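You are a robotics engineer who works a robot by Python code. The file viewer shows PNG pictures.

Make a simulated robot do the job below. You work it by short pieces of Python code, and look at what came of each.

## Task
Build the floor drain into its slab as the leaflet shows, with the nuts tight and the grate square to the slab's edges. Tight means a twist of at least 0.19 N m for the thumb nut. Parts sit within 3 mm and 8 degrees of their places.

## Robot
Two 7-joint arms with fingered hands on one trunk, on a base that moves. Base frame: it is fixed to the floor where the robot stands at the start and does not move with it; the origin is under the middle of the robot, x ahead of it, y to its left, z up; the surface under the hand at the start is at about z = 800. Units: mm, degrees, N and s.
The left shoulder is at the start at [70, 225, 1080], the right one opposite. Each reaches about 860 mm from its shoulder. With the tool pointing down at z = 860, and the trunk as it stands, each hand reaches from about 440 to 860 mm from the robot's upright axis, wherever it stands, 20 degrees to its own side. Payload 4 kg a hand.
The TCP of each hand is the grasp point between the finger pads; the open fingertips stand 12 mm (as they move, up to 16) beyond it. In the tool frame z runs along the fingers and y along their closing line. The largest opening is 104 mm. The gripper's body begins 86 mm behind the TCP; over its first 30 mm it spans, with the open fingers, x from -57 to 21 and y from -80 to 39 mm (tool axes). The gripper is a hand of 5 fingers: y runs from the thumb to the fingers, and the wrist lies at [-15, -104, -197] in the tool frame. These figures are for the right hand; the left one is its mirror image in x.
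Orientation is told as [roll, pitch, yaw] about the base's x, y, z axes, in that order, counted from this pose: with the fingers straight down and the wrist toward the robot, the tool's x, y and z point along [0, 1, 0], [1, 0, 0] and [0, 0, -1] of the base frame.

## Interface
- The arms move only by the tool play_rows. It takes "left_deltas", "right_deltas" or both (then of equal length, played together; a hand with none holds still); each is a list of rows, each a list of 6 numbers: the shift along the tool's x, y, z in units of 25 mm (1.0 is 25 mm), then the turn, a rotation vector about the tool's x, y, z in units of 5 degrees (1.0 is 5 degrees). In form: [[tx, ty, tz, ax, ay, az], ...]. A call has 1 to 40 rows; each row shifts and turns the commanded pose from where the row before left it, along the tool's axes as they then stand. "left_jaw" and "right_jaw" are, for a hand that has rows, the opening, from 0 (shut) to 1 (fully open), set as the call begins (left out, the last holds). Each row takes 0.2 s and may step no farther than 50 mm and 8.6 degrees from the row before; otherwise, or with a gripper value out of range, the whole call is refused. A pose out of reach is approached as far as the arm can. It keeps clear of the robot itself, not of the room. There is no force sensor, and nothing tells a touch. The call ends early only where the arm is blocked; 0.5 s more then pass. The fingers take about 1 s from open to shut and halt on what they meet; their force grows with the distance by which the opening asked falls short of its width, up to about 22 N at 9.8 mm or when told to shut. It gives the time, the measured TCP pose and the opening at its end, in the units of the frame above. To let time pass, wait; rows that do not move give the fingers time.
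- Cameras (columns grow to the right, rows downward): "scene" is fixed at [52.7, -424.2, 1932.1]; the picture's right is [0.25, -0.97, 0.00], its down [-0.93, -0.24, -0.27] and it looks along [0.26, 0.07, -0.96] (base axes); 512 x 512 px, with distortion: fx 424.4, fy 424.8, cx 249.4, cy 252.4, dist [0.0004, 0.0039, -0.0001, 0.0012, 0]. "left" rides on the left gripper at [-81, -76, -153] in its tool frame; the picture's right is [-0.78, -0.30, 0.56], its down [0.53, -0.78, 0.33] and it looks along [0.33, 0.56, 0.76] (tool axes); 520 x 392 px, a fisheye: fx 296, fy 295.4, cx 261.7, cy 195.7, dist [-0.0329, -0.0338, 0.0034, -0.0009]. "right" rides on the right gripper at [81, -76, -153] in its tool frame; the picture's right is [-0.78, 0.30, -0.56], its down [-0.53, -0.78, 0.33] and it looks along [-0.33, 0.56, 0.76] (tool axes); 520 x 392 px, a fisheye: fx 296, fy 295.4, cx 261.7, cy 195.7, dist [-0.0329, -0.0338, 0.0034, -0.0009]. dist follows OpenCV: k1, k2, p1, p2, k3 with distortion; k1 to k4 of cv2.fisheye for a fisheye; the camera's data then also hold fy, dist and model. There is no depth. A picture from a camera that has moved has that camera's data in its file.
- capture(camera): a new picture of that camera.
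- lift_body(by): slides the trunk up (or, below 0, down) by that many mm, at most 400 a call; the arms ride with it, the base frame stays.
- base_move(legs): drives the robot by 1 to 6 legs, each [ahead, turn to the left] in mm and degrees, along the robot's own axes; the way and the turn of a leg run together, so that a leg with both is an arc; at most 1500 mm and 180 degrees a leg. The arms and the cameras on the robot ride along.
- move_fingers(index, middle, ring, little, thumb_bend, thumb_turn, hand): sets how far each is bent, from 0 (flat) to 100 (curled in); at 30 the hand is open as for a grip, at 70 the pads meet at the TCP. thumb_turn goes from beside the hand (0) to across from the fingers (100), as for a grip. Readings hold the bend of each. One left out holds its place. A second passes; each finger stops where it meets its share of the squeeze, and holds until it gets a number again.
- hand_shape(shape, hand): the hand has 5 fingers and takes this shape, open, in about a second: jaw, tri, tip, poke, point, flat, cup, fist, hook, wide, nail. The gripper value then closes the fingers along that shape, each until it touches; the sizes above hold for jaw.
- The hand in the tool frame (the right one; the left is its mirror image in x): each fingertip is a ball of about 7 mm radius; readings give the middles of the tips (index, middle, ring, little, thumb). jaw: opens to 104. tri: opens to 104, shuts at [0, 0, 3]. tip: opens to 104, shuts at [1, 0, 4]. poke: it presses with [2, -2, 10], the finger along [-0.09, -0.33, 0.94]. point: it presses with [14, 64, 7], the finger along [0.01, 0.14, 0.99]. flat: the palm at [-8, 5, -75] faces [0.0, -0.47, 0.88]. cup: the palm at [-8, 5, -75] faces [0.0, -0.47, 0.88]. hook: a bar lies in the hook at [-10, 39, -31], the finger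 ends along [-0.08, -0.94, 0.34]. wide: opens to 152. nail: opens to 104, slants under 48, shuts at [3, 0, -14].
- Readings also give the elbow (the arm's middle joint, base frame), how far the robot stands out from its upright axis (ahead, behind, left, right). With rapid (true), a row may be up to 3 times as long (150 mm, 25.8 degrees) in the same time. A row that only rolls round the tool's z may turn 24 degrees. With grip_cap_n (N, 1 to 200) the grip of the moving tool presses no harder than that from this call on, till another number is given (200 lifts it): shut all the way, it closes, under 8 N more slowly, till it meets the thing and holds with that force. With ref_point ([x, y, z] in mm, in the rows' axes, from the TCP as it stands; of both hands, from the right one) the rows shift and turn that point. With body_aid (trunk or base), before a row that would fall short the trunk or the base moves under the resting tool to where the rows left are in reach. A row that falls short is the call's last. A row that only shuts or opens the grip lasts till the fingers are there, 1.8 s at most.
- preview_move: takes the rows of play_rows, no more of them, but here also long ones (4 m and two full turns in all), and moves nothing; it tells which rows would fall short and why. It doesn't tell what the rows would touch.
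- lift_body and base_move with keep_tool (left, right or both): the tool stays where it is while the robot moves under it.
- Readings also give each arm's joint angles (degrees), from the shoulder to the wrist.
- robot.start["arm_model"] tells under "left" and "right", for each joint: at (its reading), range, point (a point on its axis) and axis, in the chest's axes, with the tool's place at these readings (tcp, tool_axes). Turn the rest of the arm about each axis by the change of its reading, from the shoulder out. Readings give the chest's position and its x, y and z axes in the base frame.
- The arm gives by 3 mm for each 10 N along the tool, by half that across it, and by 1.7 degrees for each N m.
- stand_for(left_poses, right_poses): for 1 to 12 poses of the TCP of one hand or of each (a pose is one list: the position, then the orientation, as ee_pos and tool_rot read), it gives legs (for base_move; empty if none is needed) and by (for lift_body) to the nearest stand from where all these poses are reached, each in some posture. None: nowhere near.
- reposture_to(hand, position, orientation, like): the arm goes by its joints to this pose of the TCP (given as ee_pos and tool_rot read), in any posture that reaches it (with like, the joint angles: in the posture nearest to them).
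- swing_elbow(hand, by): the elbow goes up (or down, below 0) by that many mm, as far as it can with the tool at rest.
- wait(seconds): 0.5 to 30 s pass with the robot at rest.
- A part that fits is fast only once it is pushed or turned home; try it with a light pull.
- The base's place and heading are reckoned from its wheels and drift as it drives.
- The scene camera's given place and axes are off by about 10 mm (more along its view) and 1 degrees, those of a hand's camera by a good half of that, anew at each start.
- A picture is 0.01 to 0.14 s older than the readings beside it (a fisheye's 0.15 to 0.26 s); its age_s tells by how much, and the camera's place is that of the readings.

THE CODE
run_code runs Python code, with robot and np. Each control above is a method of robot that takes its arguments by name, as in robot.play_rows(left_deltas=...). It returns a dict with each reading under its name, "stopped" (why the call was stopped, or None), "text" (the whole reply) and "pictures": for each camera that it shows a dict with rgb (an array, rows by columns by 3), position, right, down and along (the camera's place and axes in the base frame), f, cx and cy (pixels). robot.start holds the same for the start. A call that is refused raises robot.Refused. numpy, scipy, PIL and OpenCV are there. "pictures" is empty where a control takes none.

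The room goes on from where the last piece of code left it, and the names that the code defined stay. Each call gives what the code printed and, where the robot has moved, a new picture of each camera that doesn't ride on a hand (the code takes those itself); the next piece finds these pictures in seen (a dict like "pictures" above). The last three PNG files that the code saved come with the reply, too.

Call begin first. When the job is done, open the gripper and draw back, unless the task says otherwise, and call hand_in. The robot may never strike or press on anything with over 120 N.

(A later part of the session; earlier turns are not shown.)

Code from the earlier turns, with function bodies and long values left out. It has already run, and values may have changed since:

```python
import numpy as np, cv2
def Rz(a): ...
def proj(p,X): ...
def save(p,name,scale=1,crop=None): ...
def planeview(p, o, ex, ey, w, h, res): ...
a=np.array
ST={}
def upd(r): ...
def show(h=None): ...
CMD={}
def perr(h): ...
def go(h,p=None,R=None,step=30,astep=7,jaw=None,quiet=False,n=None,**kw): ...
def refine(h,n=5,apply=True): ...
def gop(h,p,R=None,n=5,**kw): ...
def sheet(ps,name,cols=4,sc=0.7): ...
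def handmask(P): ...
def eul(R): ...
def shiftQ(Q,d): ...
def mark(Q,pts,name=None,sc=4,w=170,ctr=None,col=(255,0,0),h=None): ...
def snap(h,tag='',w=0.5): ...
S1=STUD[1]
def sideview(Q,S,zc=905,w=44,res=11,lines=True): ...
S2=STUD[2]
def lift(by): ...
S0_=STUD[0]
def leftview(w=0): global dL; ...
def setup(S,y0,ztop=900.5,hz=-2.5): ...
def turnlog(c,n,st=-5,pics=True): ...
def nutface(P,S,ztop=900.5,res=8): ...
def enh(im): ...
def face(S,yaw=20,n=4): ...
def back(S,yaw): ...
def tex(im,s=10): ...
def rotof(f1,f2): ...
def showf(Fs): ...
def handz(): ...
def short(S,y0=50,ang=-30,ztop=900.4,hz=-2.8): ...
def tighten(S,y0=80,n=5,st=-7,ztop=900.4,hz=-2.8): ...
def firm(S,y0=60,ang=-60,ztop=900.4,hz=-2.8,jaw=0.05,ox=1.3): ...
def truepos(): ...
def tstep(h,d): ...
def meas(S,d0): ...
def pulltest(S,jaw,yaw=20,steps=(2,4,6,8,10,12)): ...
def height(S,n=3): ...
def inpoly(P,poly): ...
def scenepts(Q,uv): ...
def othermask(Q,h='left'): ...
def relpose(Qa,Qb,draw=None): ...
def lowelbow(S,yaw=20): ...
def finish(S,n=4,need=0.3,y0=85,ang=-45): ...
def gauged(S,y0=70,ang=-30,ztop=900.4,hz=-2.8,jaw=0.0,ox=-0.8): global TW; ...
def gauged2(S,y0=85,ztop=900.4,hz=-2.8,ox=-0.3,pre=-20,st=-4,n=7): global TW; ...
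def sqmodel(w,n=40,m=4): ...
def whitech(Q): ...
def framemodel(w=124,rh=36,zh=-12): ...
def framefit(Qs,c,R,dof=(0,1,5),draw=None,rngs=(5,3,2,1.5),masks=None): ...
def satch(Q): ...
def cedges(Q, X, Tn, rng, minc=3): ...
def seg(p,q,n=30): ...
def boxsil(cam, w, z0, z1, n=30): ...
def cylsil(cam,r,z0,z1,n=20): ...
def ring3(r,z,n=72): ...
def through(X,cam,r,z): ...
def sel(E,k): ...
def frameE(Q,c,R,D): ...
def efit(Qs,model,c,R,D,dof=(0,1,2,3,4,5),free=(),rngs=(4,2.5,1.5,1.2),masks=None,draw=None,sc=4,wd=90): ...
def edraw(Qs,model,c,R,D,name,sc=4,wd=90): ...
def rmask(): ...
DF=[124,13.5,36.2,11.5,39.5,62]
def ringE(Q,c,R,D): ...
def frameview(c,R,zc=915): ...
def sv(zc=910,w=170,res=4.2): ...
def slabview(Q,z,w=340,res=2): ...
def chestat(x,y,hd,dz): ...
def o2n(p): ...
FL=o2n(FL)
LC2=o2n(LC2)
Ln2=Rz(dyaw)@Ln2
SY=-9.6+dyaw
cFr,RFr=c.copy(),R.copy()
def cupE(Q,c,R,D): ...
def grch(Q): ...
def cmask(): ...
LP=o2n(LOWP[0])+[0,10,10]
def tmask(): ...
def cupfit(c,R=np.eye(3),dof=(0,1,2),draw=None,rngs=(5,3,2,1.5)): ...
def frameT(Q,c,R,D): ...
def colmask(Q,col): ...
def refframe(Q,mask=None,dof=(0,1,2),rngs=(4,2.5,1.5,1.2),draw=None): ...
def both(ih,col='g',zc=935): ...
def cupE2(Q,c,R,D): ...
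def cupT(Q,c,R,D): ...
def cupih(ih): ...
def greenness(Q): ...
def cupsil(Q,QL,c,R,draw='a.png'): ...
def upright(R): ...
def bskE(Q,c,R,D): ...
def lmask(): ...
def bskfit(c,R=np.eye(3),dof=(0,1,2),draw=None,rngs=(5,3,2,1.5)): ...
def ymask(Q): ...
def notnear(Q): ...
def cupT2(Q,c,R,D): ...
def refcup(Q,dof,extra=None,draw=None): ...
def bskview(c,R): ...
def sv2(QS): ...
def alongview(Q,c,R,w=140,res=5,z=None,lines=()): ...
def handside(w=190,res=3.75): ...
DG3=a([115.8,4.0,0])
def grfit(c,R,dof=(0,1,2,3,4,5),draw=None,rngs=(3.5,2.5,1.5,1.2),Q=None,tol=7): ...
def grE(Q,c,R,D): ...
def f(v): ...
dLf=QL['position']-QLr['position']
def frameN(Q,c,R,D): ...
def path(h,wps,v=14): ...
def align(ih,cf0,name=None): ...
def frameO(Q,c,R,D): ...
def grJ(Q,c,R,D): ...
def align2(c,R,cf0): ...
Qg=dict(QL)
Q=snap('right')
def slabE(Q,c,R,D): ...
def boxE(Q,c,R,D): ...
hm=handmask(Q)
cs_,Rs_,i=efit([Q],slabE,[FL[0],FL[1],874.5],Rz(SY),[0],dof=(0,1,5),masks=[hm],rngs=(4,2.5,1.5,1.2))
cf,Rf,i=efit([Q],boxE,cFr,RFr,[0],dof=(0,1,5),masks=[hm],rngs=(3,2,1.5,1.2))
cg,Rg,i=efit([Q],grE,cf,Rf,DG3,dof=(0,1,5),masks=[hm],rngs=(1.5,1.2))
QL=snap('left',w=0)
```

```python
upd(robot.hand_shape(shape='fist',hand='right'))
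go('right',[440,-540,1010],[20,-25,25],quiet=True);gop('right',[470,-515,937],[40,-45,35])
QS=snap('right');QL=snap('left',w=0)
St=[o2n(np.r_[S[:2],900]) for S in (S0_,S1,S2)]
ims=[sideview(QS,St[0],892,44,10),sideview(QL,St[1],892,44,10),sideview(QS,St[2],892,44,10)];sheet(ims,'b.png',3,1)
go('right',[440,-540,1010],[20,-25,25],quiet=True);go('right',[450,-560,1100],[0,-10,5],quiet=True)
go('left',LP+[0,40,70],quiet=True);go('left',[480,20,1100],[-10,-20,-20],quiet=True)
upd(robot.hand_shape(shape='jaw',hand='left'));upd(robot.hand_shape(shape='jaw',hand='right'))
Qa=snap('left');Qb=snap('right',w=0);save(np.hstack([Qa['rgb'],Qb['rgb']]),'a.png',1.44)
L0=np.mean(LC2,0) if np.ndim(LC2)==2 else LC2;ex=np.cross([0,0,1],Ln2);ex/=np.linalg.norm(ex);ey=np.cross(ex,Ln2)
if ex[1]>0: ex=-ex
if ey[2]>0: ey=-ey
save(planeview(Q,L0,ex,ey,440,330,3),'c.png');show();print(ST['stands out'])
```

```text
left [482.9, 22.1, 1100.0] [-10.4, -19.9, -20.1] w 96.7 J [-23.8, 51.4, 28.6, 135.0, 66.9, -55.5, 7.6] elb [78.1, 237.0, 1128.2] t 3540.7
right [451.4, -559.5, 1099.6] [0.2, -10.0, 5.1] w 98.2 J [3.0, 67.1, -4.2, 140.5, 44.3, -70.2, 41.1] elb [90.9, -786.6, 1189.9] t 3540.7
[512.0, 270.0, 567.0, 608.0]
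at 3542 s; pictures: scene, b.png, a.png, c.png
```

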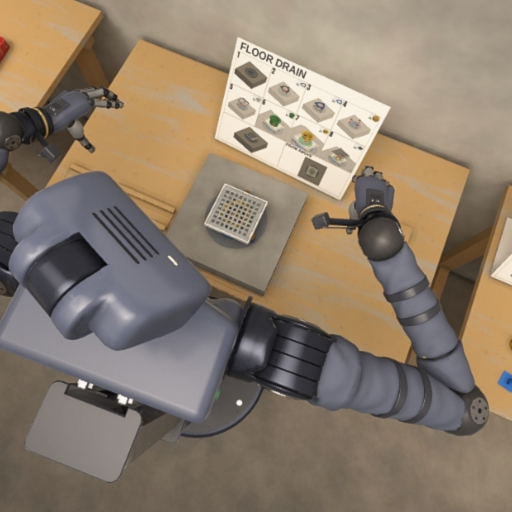

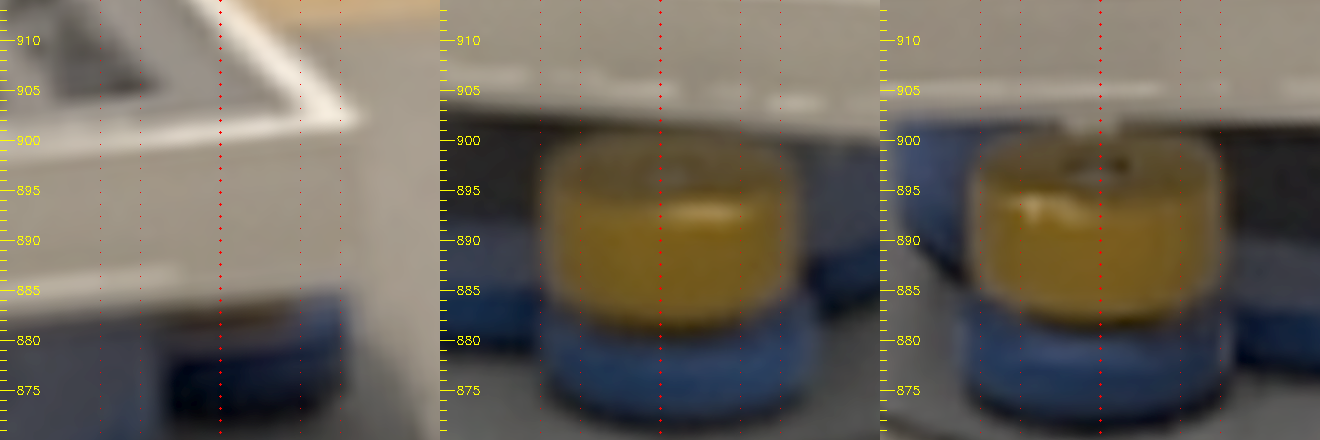

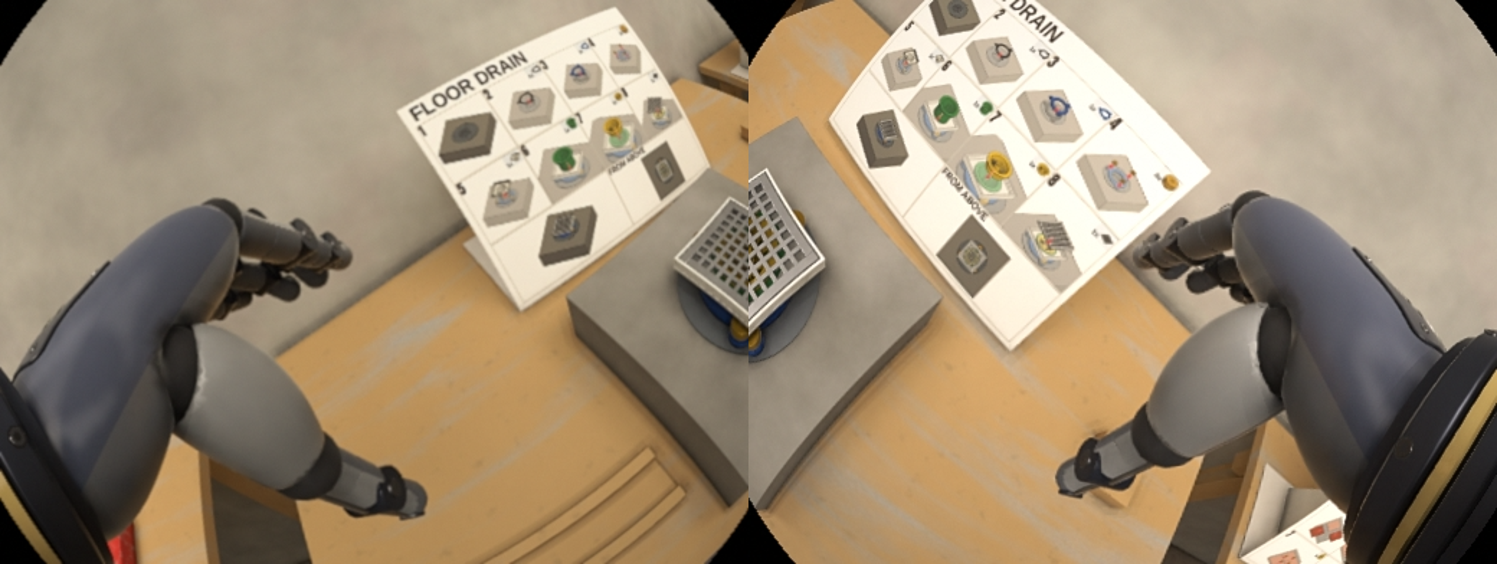

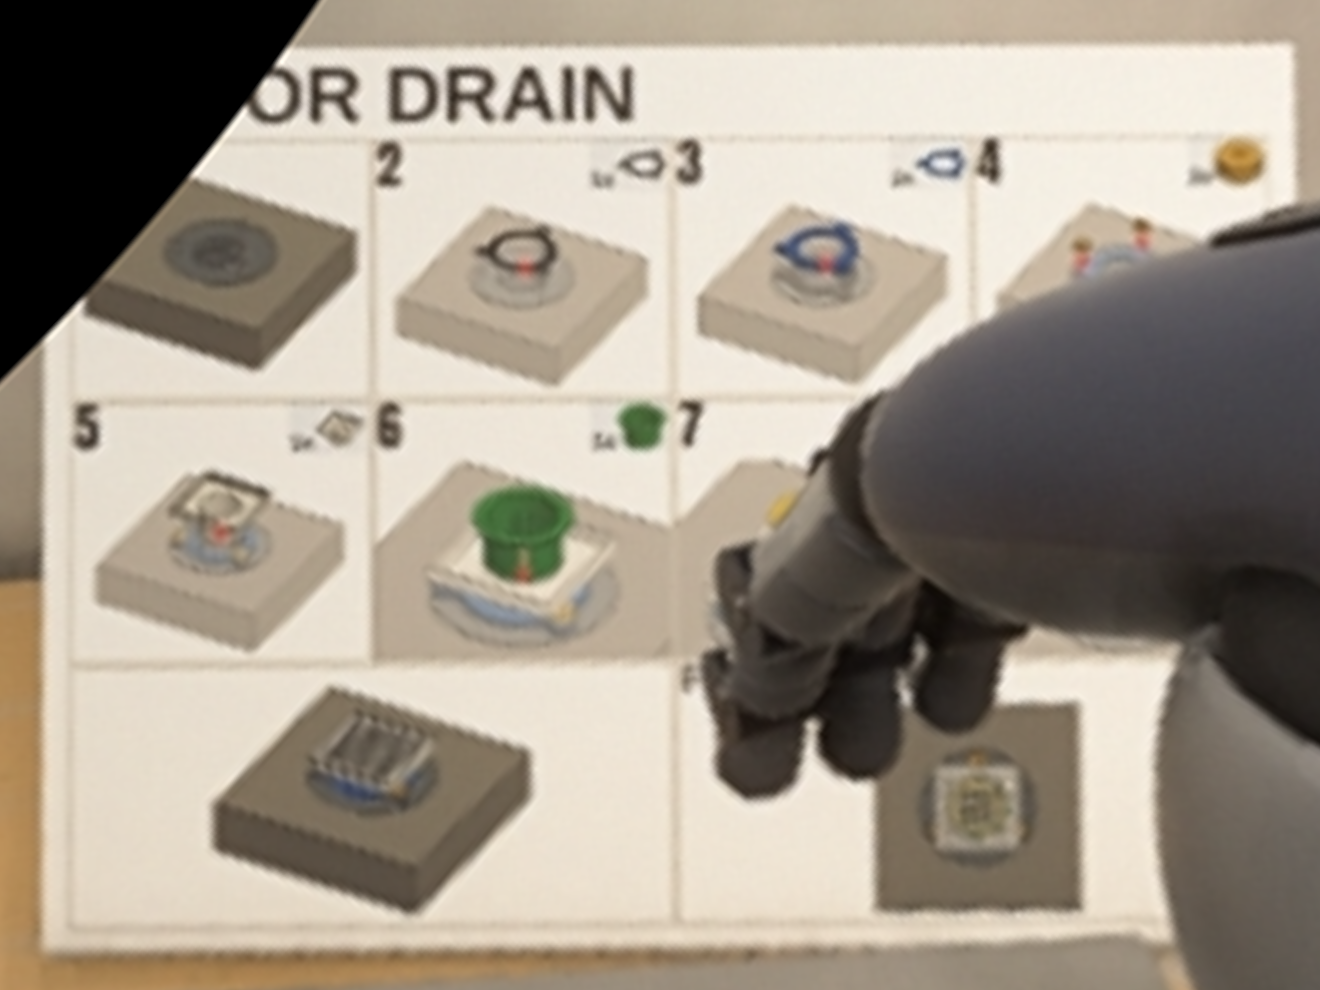

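Request:
hand_in()

```text
Handed in.
```

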